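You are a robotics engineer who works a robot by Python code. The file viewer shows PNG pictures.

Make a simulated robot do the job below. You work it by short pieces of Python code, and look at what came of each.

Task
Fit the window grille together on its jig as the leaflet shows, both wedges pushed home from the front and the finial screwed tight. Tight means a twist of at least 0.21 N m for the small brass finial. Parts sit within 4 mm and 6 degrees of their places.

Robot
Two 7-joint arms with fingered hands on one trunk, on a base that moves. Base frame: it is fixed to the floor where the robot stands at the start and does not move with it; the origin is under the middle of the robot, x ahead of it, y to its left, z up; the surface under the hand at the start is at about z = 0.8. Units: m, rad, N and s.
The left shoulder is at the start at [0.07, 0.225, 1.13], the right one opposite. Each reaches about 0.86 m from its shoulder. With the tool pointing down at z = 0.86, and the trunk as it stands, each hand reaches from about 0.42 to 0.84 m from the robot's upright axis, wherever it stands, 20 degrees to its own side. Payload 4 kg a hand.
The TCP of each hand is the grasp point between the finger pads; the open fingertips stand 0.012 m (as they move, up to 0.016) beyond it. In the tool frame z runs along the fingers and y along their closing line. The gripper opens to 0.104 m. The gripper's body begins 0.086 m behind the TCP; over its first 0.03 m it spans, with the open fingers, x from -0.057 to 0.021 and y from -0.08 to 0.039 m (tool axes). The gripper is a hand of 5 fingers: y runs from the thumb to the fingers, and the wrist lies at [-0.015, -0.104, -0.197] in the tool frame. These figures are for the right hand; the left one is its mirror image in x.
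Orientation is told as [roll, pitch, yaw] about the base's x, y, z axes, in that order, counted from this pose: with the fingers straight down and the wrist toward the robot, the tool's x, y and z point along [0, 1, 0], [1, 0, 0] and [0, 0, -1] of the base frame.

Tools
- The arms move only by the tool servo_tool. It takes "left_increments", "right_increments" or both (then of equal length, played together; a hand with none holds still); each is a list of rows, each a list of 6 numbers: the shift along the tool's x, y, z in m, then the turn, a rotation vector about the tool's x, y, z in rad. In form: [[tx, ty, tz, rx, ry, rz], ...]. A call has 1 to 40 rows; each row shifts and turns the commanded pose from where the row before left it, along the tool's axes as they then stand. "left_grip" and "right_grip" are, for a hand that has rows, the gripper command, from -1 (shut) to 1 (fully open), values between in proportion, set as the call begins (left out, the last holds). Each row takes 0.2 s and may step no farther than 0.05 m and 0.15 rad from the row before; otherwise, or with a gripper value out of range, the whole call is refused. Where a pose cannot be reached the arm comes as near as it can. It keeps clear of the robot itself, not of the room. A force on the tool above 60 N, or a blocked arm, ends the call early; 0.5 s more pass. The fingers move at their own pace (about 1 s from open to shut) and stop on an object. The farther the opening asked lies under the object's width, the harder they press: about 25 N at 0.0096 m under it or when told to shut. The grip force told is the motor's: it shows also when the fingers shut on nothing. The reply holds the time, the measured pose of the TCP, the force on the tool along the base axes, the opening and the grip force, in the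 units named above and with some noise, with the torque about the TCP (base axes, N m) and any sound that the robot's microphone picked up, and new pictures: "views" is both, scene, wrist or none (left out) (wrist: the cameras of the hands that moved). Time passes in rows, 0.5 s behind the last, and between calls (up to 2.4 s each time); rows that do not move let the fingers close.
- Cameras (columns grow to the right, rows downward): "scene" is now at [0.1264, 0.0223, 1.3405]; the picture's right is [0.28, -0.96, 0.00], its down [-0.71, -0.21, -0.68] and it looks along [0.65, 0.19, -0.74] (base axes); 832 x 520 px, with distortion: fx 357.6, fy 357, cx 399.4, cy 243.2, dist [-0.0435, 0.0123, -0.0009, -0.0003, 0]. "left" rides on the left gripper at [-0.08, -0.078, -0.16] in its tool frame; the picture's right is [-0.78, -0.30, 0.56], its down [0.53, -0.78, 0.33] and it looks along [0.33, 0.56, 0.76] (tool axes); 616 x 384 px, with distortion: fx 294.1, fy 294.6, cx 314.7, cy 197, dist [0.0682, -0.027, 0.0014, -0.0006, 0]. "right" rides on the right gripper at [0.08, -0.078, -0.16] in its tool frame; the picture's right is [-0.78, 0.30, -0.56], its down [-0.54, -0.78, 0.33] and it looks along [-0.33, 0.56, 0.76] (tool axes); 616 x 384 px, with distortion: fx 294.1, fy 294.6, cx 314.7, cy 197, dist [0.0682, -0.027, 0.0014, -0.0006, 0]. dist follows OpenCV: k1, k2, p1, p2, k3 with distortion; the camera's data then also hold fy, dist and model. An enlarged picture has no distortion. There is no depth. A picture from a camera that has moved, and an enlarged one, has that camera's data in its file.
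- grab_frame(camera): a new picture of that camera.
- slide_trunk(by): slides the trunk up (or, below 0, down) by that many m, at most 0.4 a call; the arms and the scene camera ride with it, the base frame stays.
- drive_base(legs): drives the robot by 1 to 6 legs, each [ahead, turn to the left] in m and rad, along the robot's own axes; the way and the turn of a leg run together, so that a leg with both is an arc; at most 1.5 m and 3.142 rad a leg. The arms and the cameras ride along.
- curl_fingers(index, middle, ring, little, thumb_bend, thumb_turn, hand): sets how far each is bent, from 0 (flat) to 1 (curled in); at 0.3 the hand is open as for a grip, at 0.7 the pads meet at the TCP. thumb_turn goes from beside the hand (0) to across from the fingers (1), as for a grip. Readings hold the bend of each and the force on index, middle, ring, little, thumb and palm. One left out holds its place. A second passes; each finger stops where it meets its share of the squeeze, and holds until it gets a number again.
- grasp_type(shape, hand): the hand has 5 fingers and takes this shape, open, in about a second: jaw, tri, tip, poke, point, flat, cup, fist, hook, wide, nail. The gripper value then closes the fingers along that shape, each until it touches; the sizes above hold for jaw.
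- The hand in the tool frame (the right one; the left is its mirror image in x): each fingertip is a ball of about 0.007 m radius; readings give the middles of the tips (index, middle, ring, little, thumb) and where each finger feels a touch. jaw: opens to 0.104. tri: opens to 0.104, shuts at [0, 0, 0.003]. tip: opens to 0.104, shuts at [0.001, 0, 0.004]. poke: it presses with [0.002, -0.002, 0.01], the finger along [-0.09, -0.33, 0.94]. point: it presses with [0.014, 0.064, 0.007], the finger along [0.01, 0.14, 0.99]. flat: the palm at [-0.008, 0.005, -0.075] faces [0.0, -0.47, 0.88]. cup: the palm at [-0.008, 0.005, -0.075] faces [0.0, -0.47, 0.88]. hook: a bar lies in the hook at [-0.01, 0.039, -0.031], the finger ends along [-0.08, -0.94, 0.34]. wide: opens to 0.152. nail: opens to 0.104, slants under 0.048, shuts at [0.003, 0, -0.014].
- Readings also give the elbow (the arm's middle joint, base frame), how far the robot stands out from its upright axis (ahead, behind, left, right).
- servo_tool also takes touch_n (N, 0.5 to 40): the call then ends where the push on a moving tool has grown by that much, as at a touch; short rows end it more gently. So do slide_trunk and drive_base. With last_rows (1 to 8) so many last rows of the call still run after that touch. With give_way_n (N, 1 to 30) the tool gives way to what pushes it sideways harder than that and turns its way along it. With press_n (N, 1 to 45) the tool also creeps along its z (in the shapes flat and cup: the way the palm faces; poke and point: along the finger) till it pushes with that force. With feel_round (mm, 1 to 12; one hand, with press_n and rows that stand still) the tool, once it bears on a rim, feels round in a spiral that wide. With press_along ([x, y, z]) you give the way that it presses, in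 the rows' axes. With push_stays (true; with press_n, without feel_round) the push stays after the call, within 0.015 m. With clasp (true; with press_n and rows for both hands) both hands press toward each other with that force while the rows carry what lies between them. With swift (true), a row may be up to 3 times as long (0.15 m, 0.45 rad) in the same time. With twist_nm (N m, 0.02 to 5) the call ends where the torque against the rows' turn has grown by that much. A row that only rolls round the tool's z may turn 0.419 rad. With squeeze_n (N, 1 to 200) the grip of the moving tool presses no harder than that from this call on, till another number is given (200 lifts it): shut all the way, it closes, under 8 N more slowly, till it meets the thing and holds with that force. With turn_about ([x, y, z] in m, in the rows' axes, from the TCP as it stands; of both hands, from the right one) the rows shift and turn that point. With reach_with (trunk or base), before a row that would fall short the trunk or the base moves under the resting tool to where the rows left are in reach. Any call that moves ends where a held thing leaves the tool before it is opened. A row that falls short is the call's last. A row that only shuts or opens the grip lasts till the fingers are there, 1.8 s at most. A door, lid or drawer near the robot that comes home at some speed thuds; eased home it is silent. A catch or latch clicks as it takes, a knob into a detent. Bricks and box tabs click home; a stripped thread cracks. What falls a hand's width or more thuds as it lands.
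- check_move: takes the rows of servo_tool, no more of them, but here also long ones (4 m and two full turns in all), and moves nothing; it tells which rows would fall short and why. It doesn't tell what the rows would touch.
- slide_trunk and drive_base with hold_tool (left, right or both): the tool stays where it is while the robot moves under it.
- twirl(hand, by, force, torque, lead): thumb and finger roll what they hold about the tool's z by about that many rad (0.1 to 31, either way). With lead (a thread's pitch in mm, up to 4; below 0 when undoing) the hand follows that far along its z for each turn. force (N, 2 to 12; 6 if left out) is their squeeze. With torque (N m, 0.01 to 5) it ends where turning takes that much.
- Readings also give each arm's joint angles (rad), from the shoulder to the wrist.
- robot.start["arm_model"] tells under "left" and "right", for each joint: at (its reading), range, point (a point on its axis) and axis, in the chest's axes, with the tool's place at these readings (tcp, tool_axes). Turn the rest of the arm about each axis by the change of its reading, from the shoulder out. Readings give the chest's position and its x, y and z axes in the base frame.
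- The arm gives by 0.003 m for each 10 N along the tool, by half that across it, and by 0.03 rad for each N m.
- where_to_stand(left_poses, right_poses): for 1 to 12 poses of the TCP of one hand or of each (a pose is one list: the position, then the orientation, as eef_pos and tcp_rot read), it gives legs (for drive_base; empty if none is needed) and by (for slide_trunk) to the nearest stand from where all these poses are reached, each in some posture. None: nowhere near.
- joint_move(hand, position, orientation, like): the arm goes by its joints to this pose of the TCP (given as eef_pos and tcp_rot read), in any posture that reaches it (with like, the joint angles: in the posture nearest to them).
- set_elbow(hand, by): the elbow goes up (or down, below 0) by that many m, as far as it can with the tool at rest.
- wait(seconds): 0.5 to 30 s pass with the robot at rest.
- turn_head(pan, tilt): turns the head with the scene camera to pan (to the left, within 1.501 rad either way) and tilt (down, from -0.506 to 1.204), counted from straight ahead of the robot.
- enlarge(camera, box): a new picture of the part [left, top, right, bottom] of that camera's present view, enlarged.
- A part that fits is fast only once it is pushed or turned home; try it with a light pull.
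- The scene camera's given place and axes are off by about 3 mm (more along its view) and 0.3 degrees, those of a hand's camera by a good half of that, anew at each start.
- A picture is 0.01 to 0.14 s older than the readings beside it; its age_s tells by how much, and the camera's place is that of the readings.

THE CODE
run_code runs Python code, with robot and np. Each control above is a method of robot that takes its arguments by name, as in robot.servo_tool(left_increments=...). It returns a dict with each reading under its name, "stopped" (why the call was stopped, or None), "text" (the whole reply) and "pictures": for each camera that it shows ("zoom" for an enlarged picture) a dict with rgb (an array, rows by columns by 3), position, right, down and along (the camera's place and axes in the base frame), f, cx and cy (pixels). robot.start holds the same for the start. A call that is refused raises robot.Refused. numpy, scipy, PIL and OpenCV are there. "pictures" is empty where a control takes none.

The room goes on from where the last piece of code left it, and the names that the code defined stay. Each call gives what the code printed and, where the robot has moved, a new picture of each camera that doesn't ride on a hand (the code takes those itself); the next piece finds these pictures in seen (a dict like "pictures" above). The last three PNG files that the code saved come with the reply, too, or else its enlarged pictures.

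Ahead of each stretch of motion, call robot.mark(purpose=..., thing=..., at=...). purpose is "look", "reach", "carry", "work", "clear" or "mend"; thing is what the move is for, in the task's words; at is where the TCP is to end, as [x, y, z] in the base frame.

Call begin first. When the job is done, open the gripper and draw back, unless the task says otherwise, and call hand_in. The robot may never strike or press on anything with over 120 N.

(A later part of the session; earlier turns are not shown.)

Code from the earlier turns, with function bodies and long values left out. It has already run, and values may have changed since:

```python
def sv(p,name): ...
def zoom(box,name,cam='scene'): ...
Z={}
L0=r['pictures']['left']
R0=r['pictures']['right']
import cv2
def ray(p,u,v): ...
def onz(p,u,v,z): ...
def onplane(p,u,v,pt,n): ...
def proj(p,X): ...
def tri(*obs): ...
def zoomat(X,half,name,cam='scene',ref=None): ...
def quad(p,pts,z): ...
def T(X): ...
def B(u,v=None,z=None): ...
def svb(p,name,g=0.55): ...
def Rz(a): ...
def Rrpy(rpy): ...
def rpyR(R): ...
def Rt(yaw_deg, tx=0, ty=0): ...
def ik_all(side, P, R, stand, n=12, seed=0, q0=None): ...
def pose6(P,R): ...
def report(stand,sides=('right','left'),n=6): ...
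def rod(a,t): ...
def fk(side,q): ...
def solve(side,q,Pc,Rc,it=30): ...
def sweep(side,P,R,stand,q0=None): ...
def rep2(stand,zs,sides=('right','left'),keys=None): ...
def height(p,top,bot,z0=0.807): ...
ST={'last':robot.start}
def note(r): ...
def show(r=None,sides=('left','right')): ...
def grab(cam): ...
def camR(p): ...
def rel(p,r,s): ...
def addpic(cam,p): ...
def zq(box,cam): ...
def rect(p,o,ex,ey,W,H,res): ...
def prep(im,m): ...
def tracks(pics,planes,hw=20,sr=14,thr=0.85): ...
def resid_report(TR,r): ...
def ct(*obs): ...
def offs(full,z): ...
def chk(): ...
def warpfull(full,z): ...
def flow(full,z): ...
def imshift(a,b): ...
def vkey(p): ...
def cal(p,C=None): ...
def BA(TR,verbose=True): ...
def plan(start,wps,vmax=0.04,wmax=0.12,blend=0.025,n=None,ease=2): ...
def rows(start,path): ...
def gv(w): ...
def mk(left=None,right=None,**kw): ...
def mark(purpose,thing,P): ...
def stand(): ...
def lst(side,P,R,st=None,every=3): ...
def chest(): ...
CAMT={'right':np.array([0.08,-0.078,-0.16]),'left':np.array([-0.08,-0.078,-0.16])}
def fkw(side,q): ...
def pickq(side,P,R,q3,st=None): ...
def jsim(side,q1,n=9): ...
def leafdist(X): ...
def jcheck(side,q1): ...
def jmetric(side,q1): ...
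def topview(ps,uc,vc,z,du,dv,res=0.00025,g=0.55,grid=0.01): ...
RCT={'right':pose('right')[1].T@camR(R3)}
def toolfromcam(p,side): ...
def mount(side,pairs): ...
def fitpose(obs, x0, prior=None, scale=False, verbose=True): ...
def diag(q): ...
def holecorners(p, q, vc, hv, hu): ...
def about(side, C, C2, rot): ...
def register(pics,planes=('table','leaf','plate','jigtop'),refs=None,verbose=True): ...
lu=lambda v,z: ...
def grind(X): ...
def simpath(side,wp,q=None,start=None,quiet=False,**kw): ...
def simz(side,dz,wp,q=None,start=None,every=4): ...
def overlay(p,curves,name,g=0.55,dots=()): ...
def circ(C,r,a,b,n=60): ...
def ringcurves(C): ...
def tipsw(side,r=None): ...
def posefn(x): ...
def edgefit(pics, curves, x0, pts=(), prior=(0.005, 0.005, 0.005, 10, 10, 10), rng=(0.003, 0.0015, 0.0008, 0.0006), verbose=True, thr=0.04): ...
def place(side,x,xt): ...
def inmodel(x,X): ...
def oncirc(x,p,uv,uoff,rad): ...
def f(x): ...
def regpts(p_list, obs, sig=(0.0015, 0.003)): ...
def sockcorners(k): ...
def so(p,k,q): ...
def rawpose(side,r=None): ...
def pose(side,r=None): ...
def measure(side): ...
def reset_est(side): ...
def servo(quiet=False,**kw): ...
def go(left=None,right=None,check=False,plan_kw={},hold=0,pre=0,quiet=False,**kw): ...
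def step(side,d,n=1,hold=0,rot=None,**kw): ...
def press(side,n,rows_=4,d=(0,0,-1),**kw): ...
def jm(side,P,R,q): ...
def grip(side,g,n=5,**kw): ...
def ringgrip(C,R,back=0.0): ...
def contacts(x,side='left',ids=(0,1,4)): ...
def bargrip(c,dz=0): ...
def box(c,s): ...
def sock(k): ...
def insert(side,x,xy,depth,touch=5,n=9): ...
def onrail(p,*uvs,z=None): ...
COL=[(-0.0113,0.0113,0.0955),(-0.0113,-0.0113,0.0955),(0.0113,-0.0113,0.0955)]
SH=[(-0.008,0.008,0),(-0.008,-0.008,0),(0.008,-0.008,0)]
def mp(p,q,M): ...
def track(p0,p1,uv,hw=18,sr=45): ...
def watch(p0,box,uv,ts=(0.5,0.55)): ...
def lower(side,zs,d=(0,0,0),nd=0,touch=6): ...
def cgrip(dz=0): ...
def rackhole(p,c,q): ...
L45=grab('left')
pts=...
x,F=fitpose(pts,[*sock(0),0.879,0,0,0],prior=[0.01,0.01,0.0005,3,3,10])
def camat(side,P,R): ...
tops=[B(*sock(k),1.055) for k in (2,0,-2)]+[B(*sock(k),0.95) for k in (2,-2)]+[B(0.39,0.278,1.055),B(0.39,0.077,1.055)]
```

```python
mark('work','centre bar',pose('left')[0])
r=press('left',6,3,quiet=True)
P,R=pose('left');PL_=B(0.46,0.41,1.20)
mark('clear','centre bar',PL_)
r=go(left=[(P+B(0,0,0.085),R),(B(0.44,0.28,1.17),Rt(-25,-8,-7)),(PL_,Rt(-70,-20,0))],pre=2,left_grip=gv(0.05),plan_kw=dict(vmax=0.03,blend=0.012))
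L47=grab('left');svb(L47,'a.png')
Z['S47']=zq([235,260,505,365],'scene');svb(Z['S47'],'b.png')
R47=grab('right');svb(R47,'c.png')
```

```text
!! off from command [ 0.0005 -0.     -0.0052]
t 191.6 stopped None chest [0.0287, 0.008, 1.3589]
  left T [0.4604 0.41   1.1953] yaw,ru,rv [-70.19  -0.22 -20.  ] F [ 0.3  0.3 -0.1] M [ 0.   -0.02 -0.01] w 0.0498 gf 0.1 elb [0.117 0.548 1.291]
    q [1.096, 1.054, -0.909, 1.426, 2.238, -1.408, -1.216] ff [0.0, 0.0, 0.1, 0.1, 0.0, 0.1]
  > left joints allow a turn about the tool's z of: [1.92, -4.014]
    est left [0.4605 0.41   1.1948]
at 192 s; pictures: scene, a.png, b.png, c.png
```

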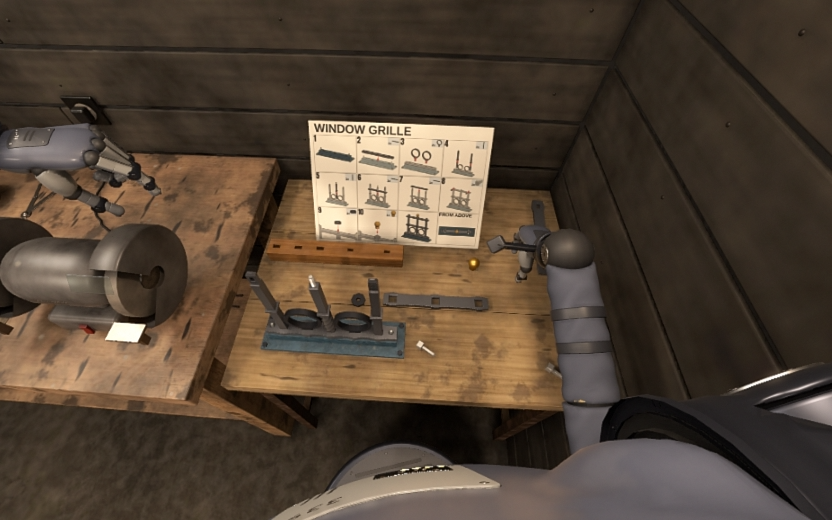

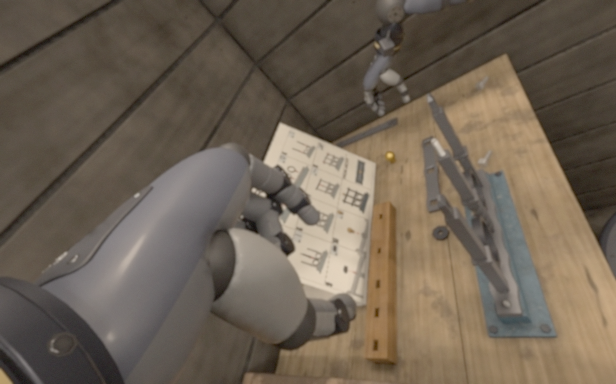

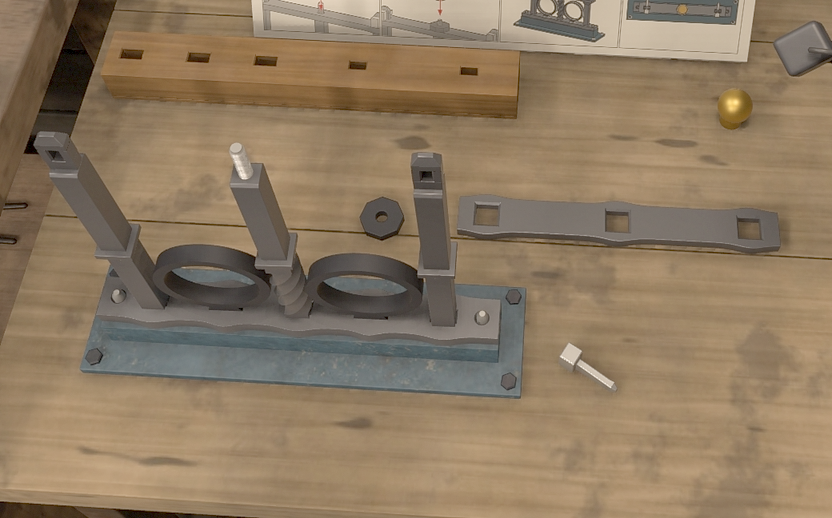

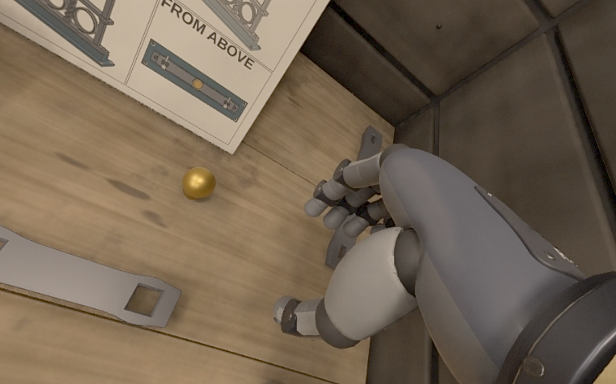

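```python
Z['L47z']=zq([400,80,570,350],'left');Z['L47t']=zq([400,85,490,215],'left');svb(Z['L47t'],'a.png',0.5)
register([L47,Z['L47z'],zq([270,110,400,330],'left')],planes=('table','leaf','plate'))
register([Z['S47'],grab('scene')],planes=('table','leaf','plate'))
Z['S47l']=zq([235,260,330,320],'scene');Z['S47r']=zq([300,265,395,325],'scene');svb(Z['S47l'],'b.png',0.5);svb(Z['S47r'],'c.png',0.5)
for nm,uv in [('L',(487,214)),('M',(618,221)),('R',(750,229))]: print(nm,T(onz(cal(Z['S47']),*uv,0.8111)))
def rng_(side,P,R,st):
    o=[x for x in sweep(side,P,R,st) if x[0]>0.03];o.sort(key=lambda x:x[1][2])
    segs=[]
    for x in o:
        if segs and abs(x[1][2]-segs[-1][-1][1][2])<0.16: segs[-1].append(x)
        else: segs.append([x])
    return ' | '.join('q3 %.2f..%.2f v %.2f..%.2f(min %.2f) u %.2f..%.2f'%(s[0][1][2],s[-1][1][2],s[0][2][1],s[-1][2][1],min(x[2][1] for x in s),s[0][2][0],s[-1][2][0]) for s in segs)
st=stand()
for cz in (1.357,1.44):
  print(cz)
  for P in [(0.525,-0.063,0.813),(0.525,-0.06,0.92),(0.52,0.0,0.97),(0.52,0.06,1.0),(0.50,0.11,1.06),(0.427,0.157,1.09),(0.427,0.157,0.955)]:
    print('  ',P,rng_('right',B(*P),Rt(0,0,5),(*st[:3],cz)))
```

```text
registered left 228 [-1.2 -0.  -0.8  2.9  1.3 -0.5] med res 0.37
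registered scene 315 [ 0.4 -0.4  0.3 -0.6 -0.4 -0.4] med res 0.26
L [0.5243 0.0563 0.8111]
M [ 0.525  -0.0433  0.8111]
R [ 0.525  -0.1429  0.8111]
1.357
   (0.525, -0.063, 0.813) q3 -2.52..0.25 v -0.26..-0.10(min -0.37) u 0.47..0.11
   (0.525, -0.06, 0.92) q3 -2.47..0.15 v -0.30..-0.10(min -0.39) u 0.47..0.12
   (0.52, 0.0, 0.97) q3 -2.49..-0.09 v -0.23..-0.10(min -0.34) u 0.49..0.14
   (0.52, 0.06, 1.0) q3 -2.50..-0.24 v -0.15..-0.07(min -0.28) u 0.48..0.16
   (0.5, 0.11, 1.06) q3 -2.50..-0.47 v -0.09..-0.07(min -0.22) u 0.43..0.21
   (0.427, 0.157, 1.09) q3 -2.40..-1.50 v -0.01..-0.15(min -0.15) u 0.34..0.47 | q3 -0.76..-0.76 v -0.06..-0.06(min -0.06) u 0.21..0.21
   (0.427, 0.157, 0.955) q3 -2.50..-0.60 v -0.01..-0.08(min -0.18) u 0.42..0.11
1.44
   (0.525, -0.063, 0.813) q3 -2.45..0.34 v -0.24..-0.10(min -0.33) u 0.45..0.13
   (0.525, -0.06, 0.92) q3 -2.51..0.22 v -0.27..-0.10(min -0.37) u 0.48..0.11
   (0.52, 0.0, 0.97) q3 -2.48..-0.02 v -0.22..-0.10(min -0.33) u 0.49..0.11
   (0.52, 0.06, 1.0) q3 -2.51..-0.16 v -0.15..-0.08(min -0.28) u 0.49..0.13
   (0.5, 0.11, 1.06) q3 -2.48..-0.42 v -0.09..-0.09(min -0.23) u 0.47..0.17
   (0.427, 0.157, 1.09) q3 -2.46..-0.66 v -0.00..-0.07(min -0.17) u 0.40..0.13
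   (0.427, 0.157, 0.955) q3 -2.51..-0.55 v -0.03..-0.10(min -0.19) u 0.44..0.11
at 192 s; pictures: a.png, b.png, c.png
```

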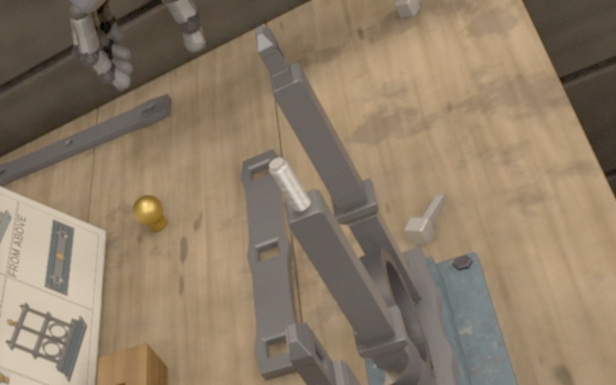

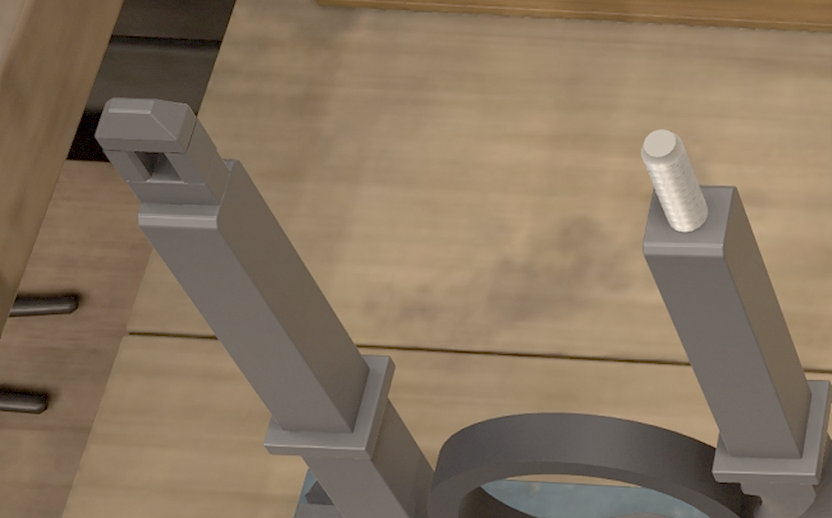

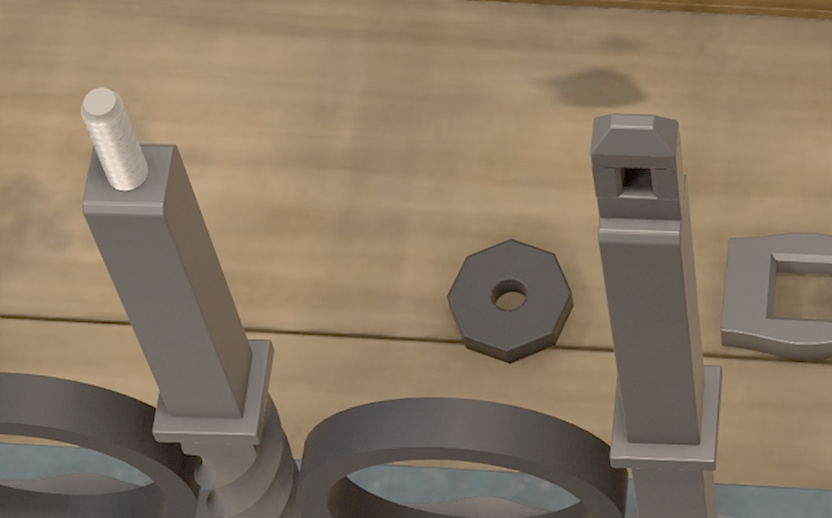

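```python
print('tops',ct((Z['S47l'],131,104),(Z['L47t'],296,330)),ct((Z['S47l'],659,141),(Z['L47t'],277,163)),ct((Z['S47r'],637,120),(Z['L47t'],262,30)))
Rm_=Rt(0.2,-1,5);PM=B(0.5248,-0.0633,0.8125)
reset_est('right')
wp=[(B(0.535,-0.09,0.875),Rm_),(PM+[0,0,0.03],Rm_),(PM+[0,0,0.008],Rm_)]
simz('right',0,wp);go(right=wp,check=True)
```

```text
tops (array([0.4263, 0.2778, 1.0678]), array([0.85, 0.85])) (array([0.4275, 0.1783, 1.064 ]), array([0.54, 0.54])) (array([0.4272, 0.0771, 1.0675]), array([1.1, 1.1]))
  dz 0 grinder 0.523 margin 0.30 j2 at [ 0.52 -0.06  0.82] elbow v -0.239..-0.175 end [-0.17 -0.1   0.01  1.75 -0.2  -0.92  0.31] [ 0.12 -0.17  1.03]
CHECK 7 rows: every row is in reach
right fingertips at the last pose, as now bent (base frame): [[0.555, 0.09, 0.817], [0.56, 0.073, 0.816], [0.564, 0.057, 0.819], [0.57, 0.042, 0.831], [0.489, 0.065, 0.817]]
at 192 s; pictures: scene
```

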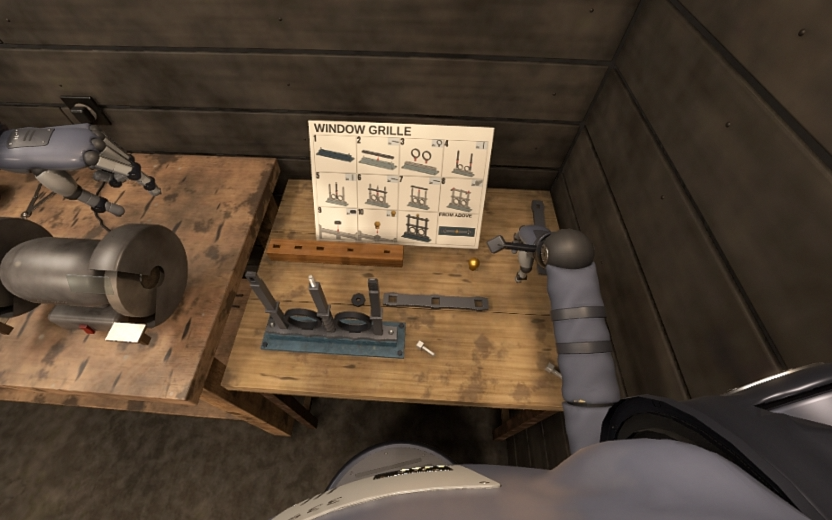

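```python
mark('reach','middle rail',PM)
r=go(right=wp,plan_kw=dict(vmax=0.03,blend=0.01),right_grip=gv(0.05))
r=step('right',[0,0,-0.011],n=5,touch_n=3);print(r['right_fingertips'],r.get('right_touch'))
R48=grab('right');Z['R48']=zq([180,150,420,330],'right');svb(Z['R48'],'a.png')
```

```text
t 193.8 stopped None chest [0.0294, 0.0068, 1.3571]
  right T [ 0.5237 -0.0638  0.8192] yaw,ru,rv [ 0.23  4.81 -1.15] F [-0.2  1.  -0.4] M [-0.   -0.01  0.  ] w 0.0491 gf 0.0 elb [ 0.157 -0.265  1.036]
    q [-0.129, 0.206, -0.272, 1.751, -0.183, -0.984, 0.71] ff [0.1, 0.0, 0.1, 0.0, 0.0, 0.1]
  > right joints allow a turn about the tool's z of: [0.698, -4.014]
    est right [ 0.5246 -0.0634  0.8199]
t 195.5 stopped stopped in row 5 (right hand): the force on the tool changed by as much as was asked; the commanded pose now lies on the row's line, as far along as the tool got chest [0.0293, 0.0068, 1.3571]
  right T [ 0.5263 -0.0633  0.8132] yaw,ru,rv [ 0.23  4.81 -1.15] F [ 0.  -1.1  0. ] M [0.   0.01 0.02] w 0.0491 gf 0.0 elb [ 0.153 -0.259  1.033]
    q [-0.124, 0.201, -0.272, 1.721, -0.188, -0.958, 0.714] ff [0.1, 0.3, 0.0, 0.0, 0.1, 0.0]
  > right joints allow a turn about the tool's z of: [0.698, -4.014]
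  > stopped in row 5 (right hand): the force on the tool changed by as much as was asked; the commanded pose now lies on the row's line, as far along as the tool got
    est right [ 0.5261 -0.0631  0.813 ]
[[0.0058, 0.0328, 0.0054], [-0.0109, 0.0321, 0.0036], [-0.027, 0.0318, 0.0], [-0.0422, 0.0342, -0.0129], [0.0007, -0.0321, 0.0031]] None
at 195 s; pictures: scene, a.png
```

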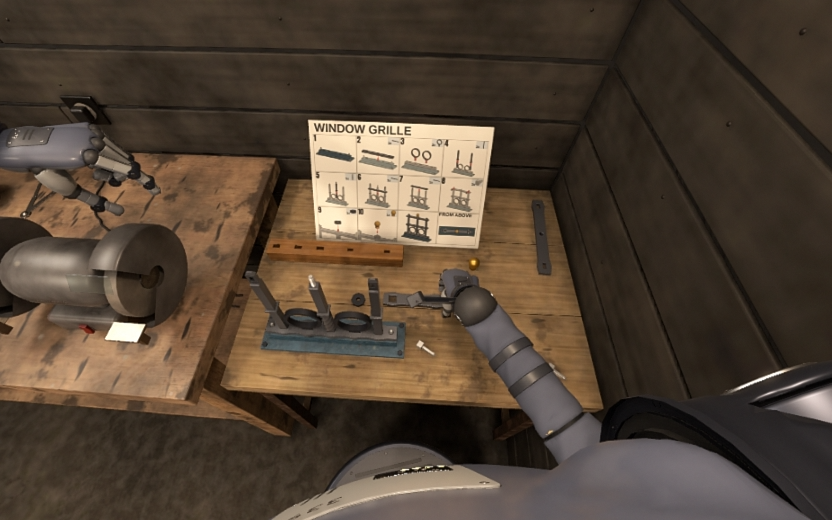

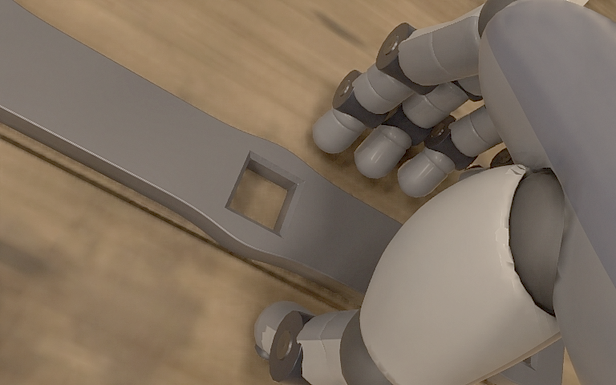

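```python
r=press('right',4,3,quiet=True)
r=grip('right',-1,9);print(r['right_fingertips'],r.get('right_touch'))
R49=grab('right');Z['R49']=zq([60,100,360,300],'right');svb(Z['R49'],'a.png')
mark('carry','middle rail',B(0.4274,0.1575,0.955))
r=step('right',[0,0,0.025],n=6,hold=2);print(r['right_fingertips'],r.get('right_touch'))
R50=grab('right');Z['R50']=zq([60,100,360,300],'right');svb(Z['R50'],'b.png')
Z['S50']=zq([375,270,505,330],'scene');svb(Z['S50'],'c.png')
```

```text
t 198.5 stopped None chest [0.0282, 0.0079, 1.3583]
  right T [ 0.5244 -0.0628  0.8133] yaw,ru,rv [ 0.4   4.75 -1.15] F [-2.2 -1.   4.7] M [-0.07  0.02  0.  ] w 0.0195 gf 24.8 elb [ 0.153 -0.26   1.035]
    q [-0.126, 0.202, -0.272, 1.721, -0.187, -0.958, 0.712] ff [12.8, 12.7, 2.4, 0.0, 27.9, 0.0]
  > right joints allow a turn about the tool's z of: [0.698, -4.014]
    est right [ 0.5258 -0.0635  0.8127]
[[0.0061, 0.0207, 0.0039], [-0.0111, 0.0205, 0.0046], [-0.0271, 0.0203, -0.0003], [-0.042, 0.0171, -0.0118], [-0.0004, -0.017, 0.0033]] [[0.0082, 0.0158, 0.0049], [-0.0106, 0.0164, 0.0064], [-0.0273, 0.0147, 0.0017], None, [-0.0002, -0.0125, 0.0034]]
t 200.3 stopped stopped in row 7 (right hand): the held thing left the tool; the commanded pose is now the measured one chest [0.0285, 0.0079, 1.3582]
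  right T [ 0.5263 -0.0637  0.834 ] yaw,ru,rv [ 0.11  4.81 -1.09] F [-0.7  0.9  0.6] M [-0.02 -0.    0.02] w 0.0115 gf 25.2 elb [ 0.16  -0.262  1.038]
    q [-0.127, 0.209, -0.265, 1.791, -0.169, -1.021, 0.695] ff [0.0, 0.0, 0.0, 0.0, 0.0, 0.1]
  > right joints allow a turn about the tool's z of: [0.698, -4.189]
  > stopped in row 7 (right hand): the held thing left the tool; the commanded pose is now the measured one
    est right [ 0.526  -0.0637  0.8338]
[[0.0057, 0.0117, 0.0019], [-0.0112, 0.0091, 0.0013], [-0.0271, 0.014, -0.0014], [-0.0427, 0.0123, -0.013], [-0.0004, 0.0061, -0.004]] None
at 201 s; pictures: scene, a.png, b.png, c.png
```

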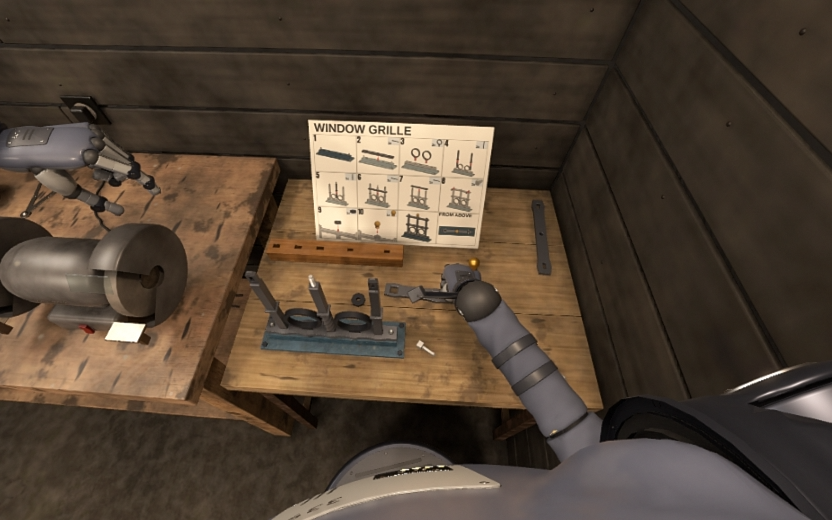

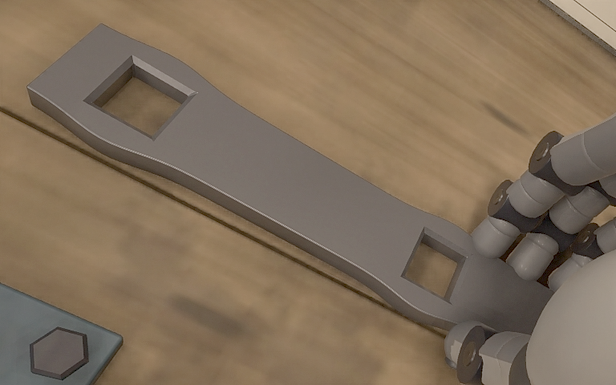

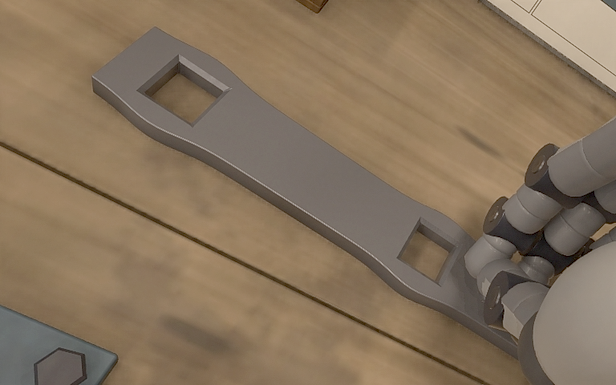

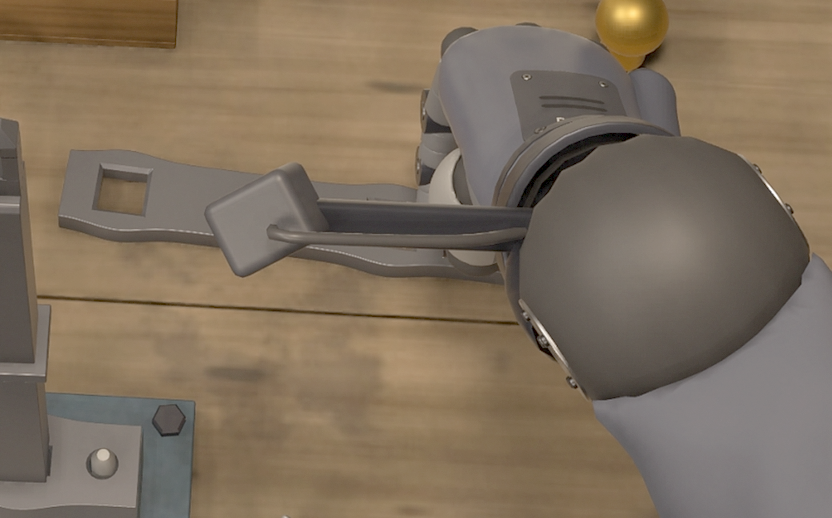

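```python
Z['R50e']=zq([95,105,185,175],'right');svb(Z['R50e'],'a.png')
register([R50,Z['R50'],zq([0,150,300,384],'right')],planes=('table','leaf','plate'))
register([Z['S50'],grab('scene')],planes=('table','leaf','plate'))
Z['L50']=zq([400,130,470,220],'left');svb(Z['L50'],'b.png')
Z['S50e']=zq([378,278,418,303],'scene');svb(Z['S50e'],'c.png')
```

```text
registered right 53 [ 0.4  0.4 -0.6  0.8  1.2  0.5] med res 0.23
registered scene 213 [ 0.4 -0.1  0.5 -0.3 -0.5 -0.1] med res 0.26
at 201 s; pictures: a.png, b.png, c.png
```

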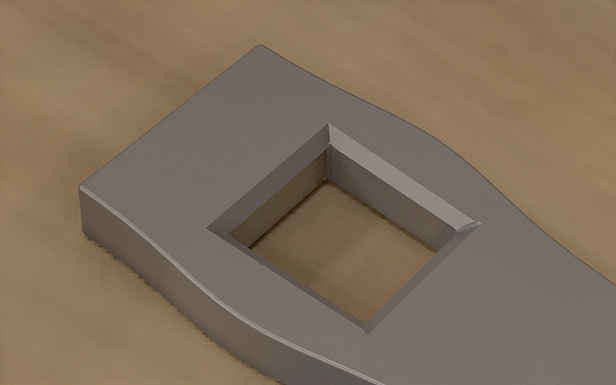

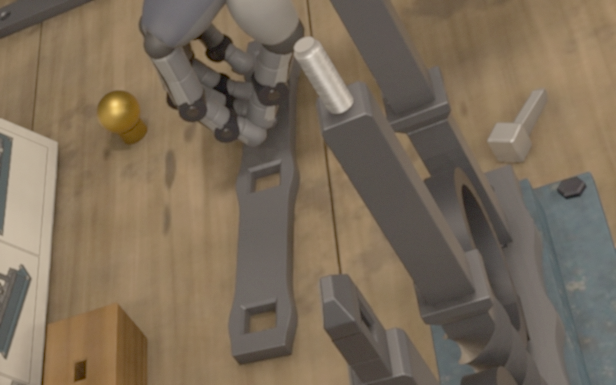

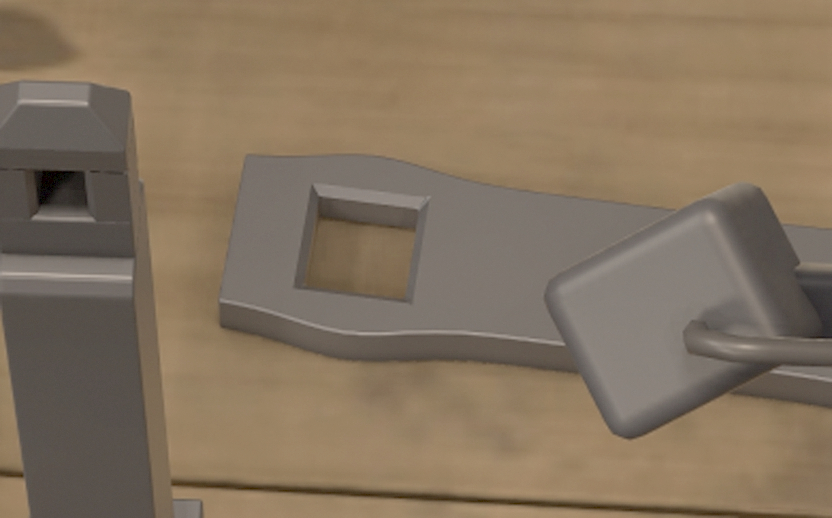

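```python
for nm,a,b in [('near top',(79,186),(219,299)),('near bot',(82,234),(221,326)),('far top',(261,44),(245,154)),('hole FL',(328,123),(313,183)),('hole FR',(482,222),(432,196)),('hole NR',(367,336),(413,303)),('hole NL',(206,227),(295,288))]:
    print(nm,ct((Z['R50e'],*a),(Z['S50e'],*b)))
print(ct((Z['R50'],*diag([(420,217),(456,245),(438,285),(397,258)])),(Z['L50'],266,176)),T(onz(cal(Z['R50']),*diag([(420,217),(456,245),(438,285),(397,258)]),0.811)))
print(T(onz(cal(Z['R50']),*diag([(179,55),(231,89),(191,127),(137,89)]),0.811)))
print(ST['last']['right_bend'])
```

```text
near top (array([0.536 , 0.0778, 0.8117]), array([0.03, 0.03]))
near bot (array([0.5356, 0.0777, 0.8025]), array([0.17, 0.17]))
far top (array([0.5641, 0.076 , 0.8107]), array([0.1, 0.1]))
hole FL (array([0.558 , 0.064 , 0.8129]), array([0.04, 0.04]))
hole FR (array([0.5565, 0.044 , 0.8138]), array([0.06, 0.06]))
hole NR (array([0.5367, 0.0458, 0.8127]), array([0.18, 0.18]))
hole NL (array([0.5382, 0.0654, 0.8133]), array([0.11, 0.11]))
(array([ 0.5409, -0.0445,  0.8087]), array([0.64, 0.64])) [ 0.5404 -0.0441  0.811 ]
[0.5486 0.0556 0.811 ]
[0.69, 0.7, 0.66, 0.67, 0.73, 1.0]
at 201 s; pictures: none, as the robot has not moved
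```

```python
Rm_=Rt(-4.6,-0.8,2);PM=B(0.5405,-0.0442,0.8125)
mark('mend','middle rail',PM)
r=go(right=[(PM+[0,0,0.02],Rm_),(PM+[0,0,0.004],Rm_)],plan_kw=dict(vmax=0.012,blend=0.004),pre=2,right_grip=gv(0.05),quiet=True)
r=step('right',[0,0,-0.008],n=4,touch_n=3,quiet=True)
r=press('right',9,4);print(r['right_fingertips'],r.get('right_touch'))
R51=grab('right');Z['R51']=zq([180,150,420,330],'right');svb(Z['R51'],'a.png')
```

```text
t 205.9 stopped None chest [0.0279, 0.0083, 1.3583]
  right T [ 0.5409 -0.0447  0.8119] yaw,ru,rv [-4.48  2.35 -0.63] F [-1.3 -1.1  9.2] M [0.04 0.37 0.06] w 0.0499 gf 0.1 elb [ 0.189 -0.25   1.034]
    q [-0.014, 0.202, -0.387, 1.639, -0.284, -1.066, 0.894] ff [0.0, 0.0, 0.0, 0.0, 9.9, 0.1]
  > right joints allow a turn about the tool's z of: [0.698, -4.014]
    est right [ 0.5408 -0.0447  0.8118]
[[0.0064, 0.0314, 0.003], [-0.0115, 0.0319, 0.0042], [-0.0277, 0.0327, 0.0005], [-0.0427, 0.0348, -0.0121], [-0.0002, -0.0322, 0.0029]] [None, None, None, None, [0.0029, -0.037, 0.0128]]
at 206 s; pictures: scene, a.png
```

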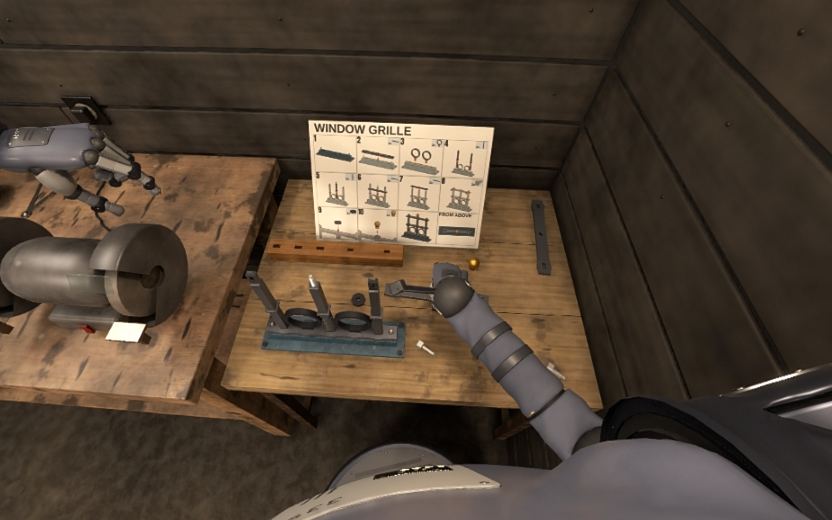

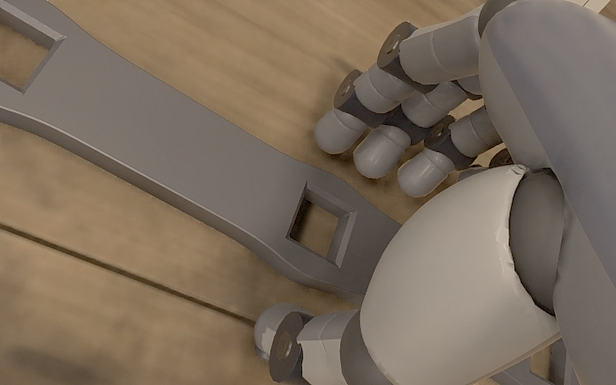

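```python
P,R=pose('right');C=T(P+R@np.array([0,-0.037,0.012]))
tg=about('right',C,C,np.array([-np.sin(np.radians(-4.6)),np.cos(np.radians(-4.6)),0])*2.2)
r=servo(right_increments=rows((P,R),plan((P,R),[tg],n=3,ease=0))+[[0.]*6],press_n=9,press_along=[float(a) for a in R.T@[0,0,-1]]);print(r['right_fingertips'],r.get('right_touch'))
print(T(tipsw('right')))
```

```text
t 207.2 stopped None chest [0.0279, 0.0084, 1.3583]
  right T [ 0.5429 -0.0438  0.8111] yaw,ru,rv [-4.52  2.06  0.34] F [ 0.3 -1.7  9.7] M [-0.17 -0.22  0.  ] w 0.0497 gf 0.0 elb [ 0.194 -0.249  1.035]
    q [0.002, 0.201, -0.384, 1.628, -0.262, -1.082, 0.88] ff [0.0, 9.0, 0.0, 0.0, 0.0, 0.0]
  > right joints allow a turn about the tool's z of: [0.873, -3.84]
    est right [ 0.5435 -0.0442  0.8118]
[[0.0058, 0.0333, 0.0041], [-0.0103, 0.0307, 0.0027], [-0.0277, 0.0327, 0.0005], [-0.0427, 0.0348, -0.0121], [-0.0002, -0.0322, 0.0029]] [None, [-0.0155, 0.0289, 0.0109], None, None, None]
[[ 0.5765 -0.0405  0.807 ]
 [ 0.5726 -0.0563  0.8078]
 [ 0.5733 -0.0739  0.8094]
 [ 0.5742 -0.0895  0.8214]
 [ 0.5107 -0.0413  0.8084]]
at 207 s; pictures: scene
```

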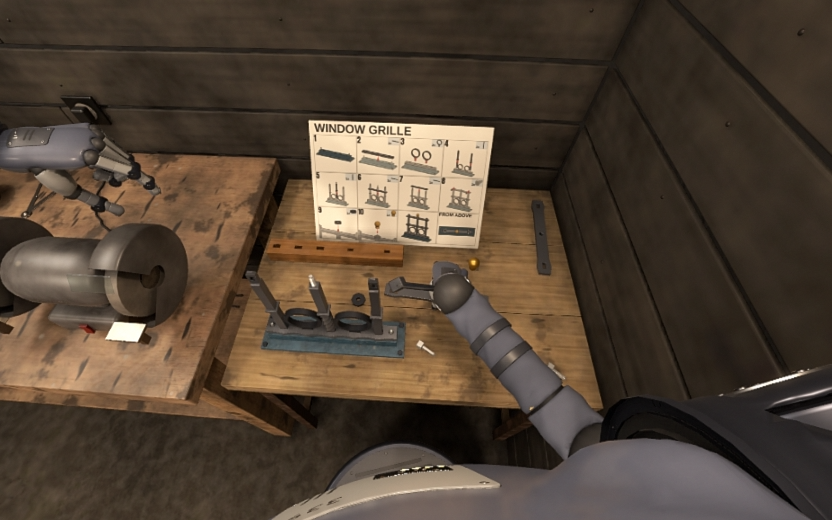

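```python
P,R=pose('right')
r=servo(right_increments=rows((P,R),[(P+B(-0.0015,0,0),R),(P+B(-0.003,0,0),R)])+[[0.]*6]*7,right_grip=-1,squeeze_n=22,press_n=6,press_along=[float(a) for a in R.T@[0,0,-1]]);print(r['right_fingertips'],r.get('right_touch'));print(T(tipsw('right')))
Z['R52']=zq([60,100,360,300],'right');svb(Z['R52'],'a.png')
mark('carry','middle rail',B(0.4274,0.1775,0.99))
r=step('right',[0,0,0.008],n=4,hold=2);print(r['right_fingertips'],r.get('right_touch'))
R53=grab('right');Z['R53']=zq([60,100,360,300],'right');svb(Z['R53'],'b.png')
```

```text
t 209.5 stopped None chest [0.0278, 0.0085, 1.3581]
  right T [ 0.5397 -0.0454  0.8126] yaw,ru,rv [-4.36  2.01  0.75] F [2.1 0.2 4.1] M [-0.08 -0.15  0.12] w 0.0262 gf 21.7 elb [ 0.195 -0.249  1.035]
    q [-0.005, 0.204, -0.384, 1.641, -0.257, -1.087, 0.874] ff [11.0, 11.2, 3.0, 0.0, 19.5, 0.0]
  > right joints allow a turn about the tool's z of: [0.873, -3.84]
    est right [ 0.5397 -0.0452  0.8123]
[[0.0058, 0.0208, 0.0044], [-0.0108, 0.0205, 0.0036], [-0.0269, 0.0198, -0.0007], [-0.0433, 0.0163, -0.0118], [0.0006, -0.0209, 0.0026]] [[0.0044, 0.0167, 0.0035], [-0.012, 0.0176, 0.0063], [-0.0273, 0.0141, 0.0009], None, [-0.0007, -0.0158, 0.0027]]
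[[ 0.5609 -0.041   0.8081]
 [ 0.5593 -0.0576  0.8084]
 [ 0.5574 -0.0737  0.8121]
 [ 0.5528 -0.0902  0.8227]
 [ 0.5189 -0.0431  0.8103]]
  !! off from command [-0.0009  0.0005 -0.0052]
t 210.7 stopped None chest [0.0287, 0.0081, 1.3573]
  right T [ 0.5384 -0.0445  0.8143] yaw,ru,rv [-4.56  2.18  1.38] F [ 0.3 -0.5 -5.3] M [-0.    0.02  0.01] w 0.0254 gf 22.1 elb [ 0.195 -0.249  1.035]
    q [-0.007, 0.204, -0.382, 1.655, -0.248, -1.108, 0.867] ff [11.0, 7.2, 2.0, 0.0, 20.0, 0.0]
  > right joints allow a turn about the tool's z of: [0.873, -3.84]
    est right [ 0.5388 -0.0447  0.8151]
[[0.0058, 0.0208, 0.0044], [-0.0109, 0.0205, 0.004], [-0.0272, 0.0181, -0.0003], [-0.0433, 0.0163, -0.0118], [0.0006, -0.0209, 0.0026]] [[0.0053, 0.0167, 0.0042], [-0.0093, 0.0156, 0.0047], [-0.027, 0.0145, 0.0017], None, [-0.0001, -0.017, 0.0033]]
at 211 s; pictures: scene, a.png, b.png
```

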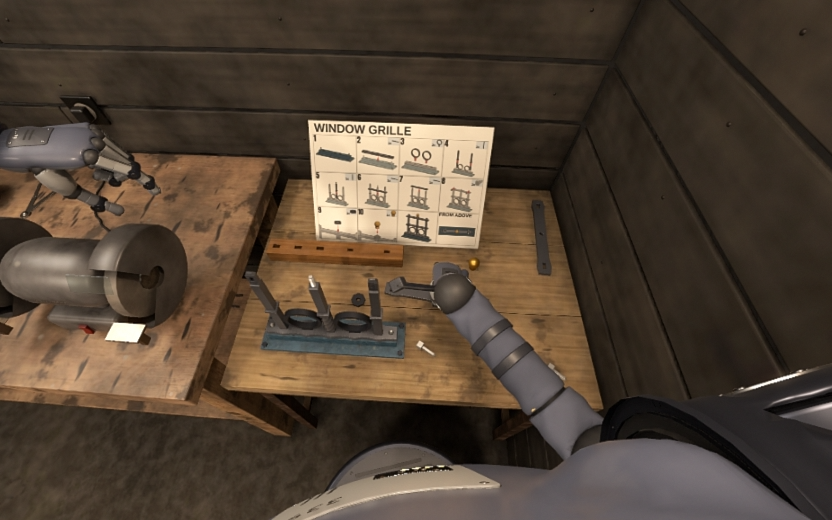

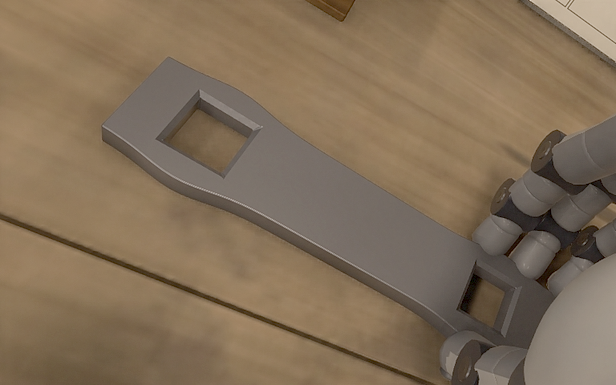

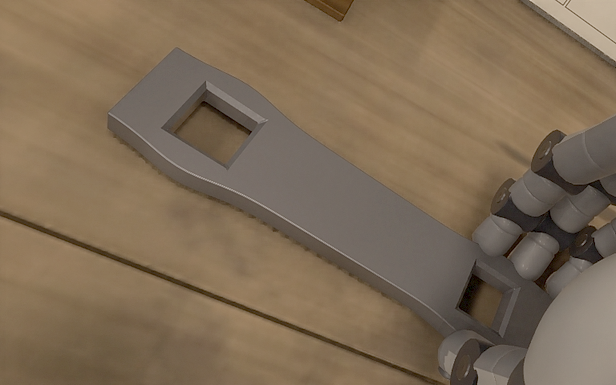

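```python
def lk(p0,p1,uvs,w=25):
    a=cv2.cvtColor(p0['rgb'],cv2.COLOR_RGB2GRAY);b=cv2.cvtColor(p1['rgb'],cv2.COLOR_RGB2GRAY);c=np.array(uvs,np.float32)[:,None]
    d,st,_=cv2.calcOpticalFlowPyrLK(cv2.GaussianBlur(a,(0,0),1),cv2.GaussianBlur(b,(0,0),1),c,None,winSize=(w,w),maxLevel=2);return (d-c)[:,0].round(2)
bx=[270,215,360,305];A0=zq(bx,'right');svb(A0,'a.png')
r=note(robot.wait(seconds=2.5));show(r,['right']);print(r['right_fingertips'],r.get('right_touch'))
A1=zq(bx,'right');svb(A1,'b.png');Z['R54']=zq([60,100,360,300],'right')
print(lk(Z['R53'],Z['R54'],[(108,114),(178,48),(268,120),(475,260),(457,309),(520,285)]))
```

```text
t 213.2 stopped None chest [0.0287, 0.0081, 1.3573]
  right T [ 0.5386 -0.0445  0.8143] yaw,ru,rv [-4.56  2.18  1.26] F [-0.7 -0.  -5.7] M [-0.03 -0.02 -0.04] w 0.0243 gf 22.8 elb [ 0.195 -0.249  1.035]
    q [-0.007, 0.204, -0.382, 1.655, -0.248, -1.108, 0.867] ff [9.3, 7.3, 2.6, 0.0, 19.4, 0.0]
[[0.0058, 0.0208, 0.0044], [-0.0112, 0.0211, 0.0046], [-0.0266, 0.0196, -0.0007], [-0.0433, 0.0163, -0.0118], [0.0001, -0.0202, 0.0037]] [[0.0042, 0.017, 0.0044], [-0.0102, 0.0162, 0.0044], [-0.027, 0.014, 0.0013], None, [-0.0003, -0.0167, 0.0038]]
[[-4.53 13.31]
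 [-6.85 10.16]
 [-4.13  7.52]
 [ 0.69  2.44]
 [ 1.73  2.08]
 [ 0.87  0.68]]
at 213 s; pictures: scene, a.png, b.png
```

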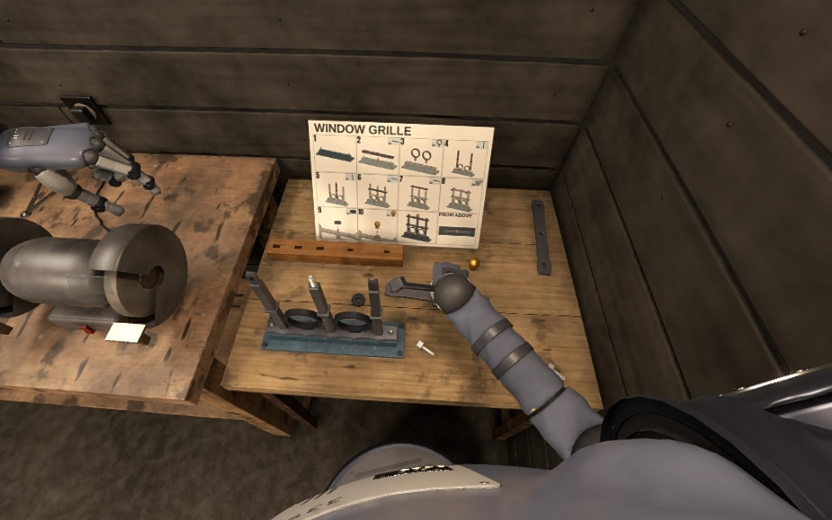

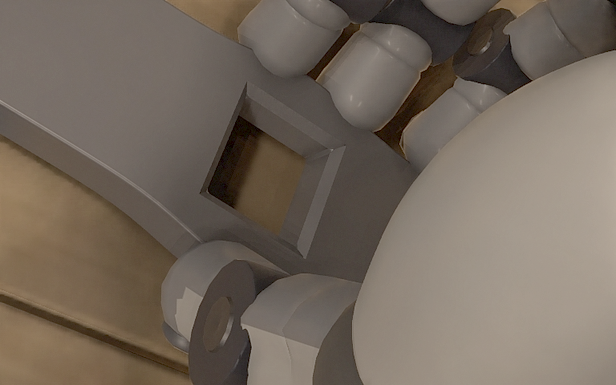

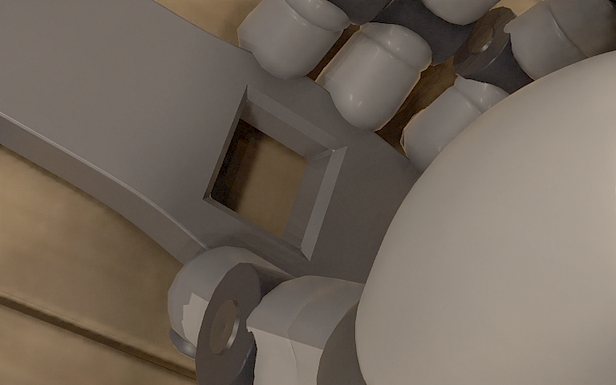

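```python
prev=Z['R54']
for i in range(3):
    r=note(robot.wait(seconds=0.8));p=zq([60,100,360,300],'right')
    print(r['t'],r['right_finger forces'],r['right_grip_force'],r['right_width'],r['right_wrist_force'],lk(Z['R53'],p,[(108,114),(178,48),(475,260),(457,309),(520,285),(455,345)]).round(1).tolist())
```

```text
214.0 [9.4, 7.3, 2.5, 0.0, 19.3, 0.1] 21.8 0.0243 [-0.7, 0.4, -5.0] [[-4.300000190734863, 13.699999809265137], [-6.800000190734863, 10.5], [0.699999988079071, 2.5], [1.7999999523162842, 2.0999999046325684], [0.8999999761581421, 0.800000011920929], [3.4000000953674316, 0.800000011920929]]
214.8 [9.6, 7.1, 2.4, 0.2, 19.0, 0.1] 21.8 0.0242 [0.6, 0.7, -4.4] [[-2.299999952316284, 11.699999809265137], [-4.599999904632568, 9.199999809265137], [1.0, 2.4000000953674316], [1.7999999523162842, 2.0999999046325684], [1.2000000476837158, 1.5], [3.0999999046325684, 0.800000011920929]]
215.6 [9.6, 7.0, 2.3, 0.1, 19.1, 0.0] 22.1 0.0242 [-0.8, -0.6, -5.6] [[-3.0, 9.600000381469727], [-4.0, 7.400000095367432], [0.8999999761581421, 1.7000000476837158], [1.399999976158142, 2.0], [1.2000000476837158, 1.100000023841858], [2.4000000953674316, 2.0]]
at 216 s; pictures: scene, 499_zoom.png, 501_zoom.png, 503_zoom.png
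```

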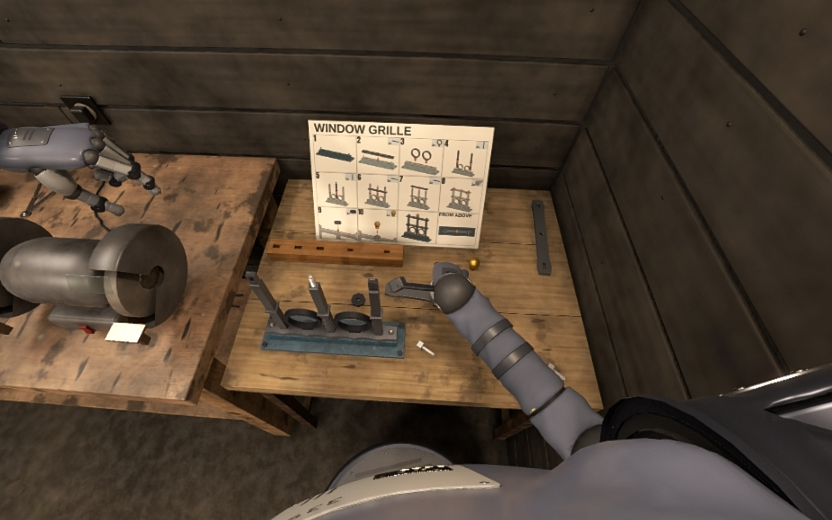

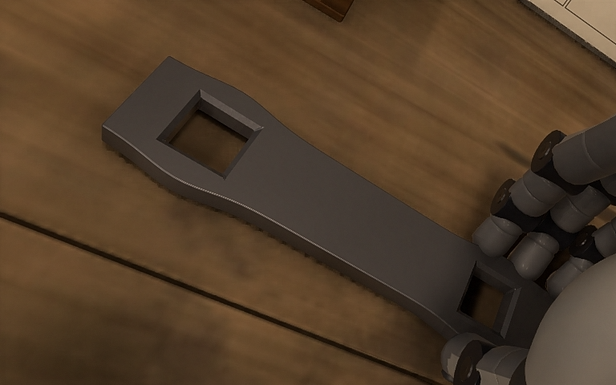

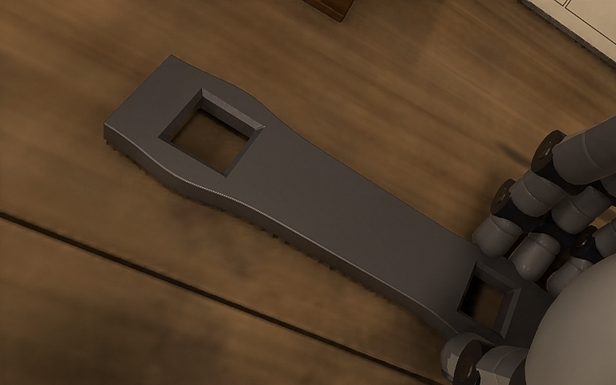

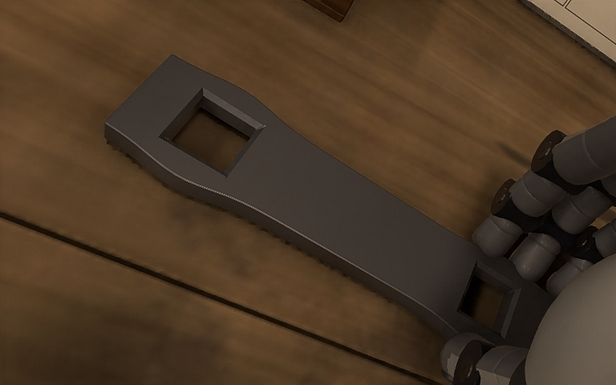

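```python
r=note(robot.slide_trunk(by=0.085));show(r);reset_est('right');reset_est('left')
Rq=Rt(0.9,1.3,2.0)
wp=[(B(0.535,-0.02,0.985),Rq),(B(0.52,0.07,1.055),Rq),(B(0.485,0.15,1.10),Rq),(B(0.4274,0.1775,1.095),Rq)]
simz('right',0,wp);go(right=wp,check=True)
p=zq([60,100,360,300],'right');print(lk(Z['R53'],p,[(108,114),(178,48),(475,260),(457,309),(520,285),(455,345)]).round(1).tolist())
```

```text
t 217.2 stopped None chest [0.0298, 0.0091, 1.4434]
  left T [0.462  0.4103 1.279 ] yaw,ru,rv [-70.23  -0.32 -20.  ] F [0.3 0.3 0.5] M [-0.   -0.01  0.04] w 0.0498 gf 0.1 elb [0.112 0.548 1.374]
    q [1.094, 1.051, -0.908, 1.424, 2.236, -1.408, -1.215] ff [0.0, 0.1, 0.0, 0.0, 0.1, 0.0]
  right T [ 0.5375 -0.0443  0.9007] yaw,ru,rv [-4.56  2.18  1.38] F [-0.9  0.  -4.3] M [-0.02  0.01 -0.02] w 0.0242 gf 22.0 elb [ 0.194 -0.251  1.119]
    q [-0.007, 0.204, -0.382, 1.658, -0.246, -1.11, 0.866] ff [9.8, 7.0, 2.0, 0.1, 18.9, 0.0]
  dz 0 grinder 0.325 margin 0.17 j2 at [0.43 0.18 1.1 ] elbow v -0.250..-0.087 end [ 0.21 -0.23 -0.82  1.86 -0.55 -1.79  0.89] [ 0.21 -0.09  1.14]
CHECK 12 rows: every row is in reach
right fingertips at the last pose, as now bent (base frame): [[0.385, 0.294, 1.091], [0.39, 0.278, 1.091], [0.391, 0.261, 1.094], [0.395, 0.245, 1.106], [0.346, 0.277, 1.093]]
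[[2.700000047683716, 7.099999904632568], [-74.0, -84.80000305175781], [-21.200000762939453, 71.4000015258789], [76.30000305175781, -81.0999984741211], [0.10000000149011612, 0.8999999761581421], [2.4000000953674316, 1.5]]
at 217 s; pictures: scene, 509_zoom.png
```

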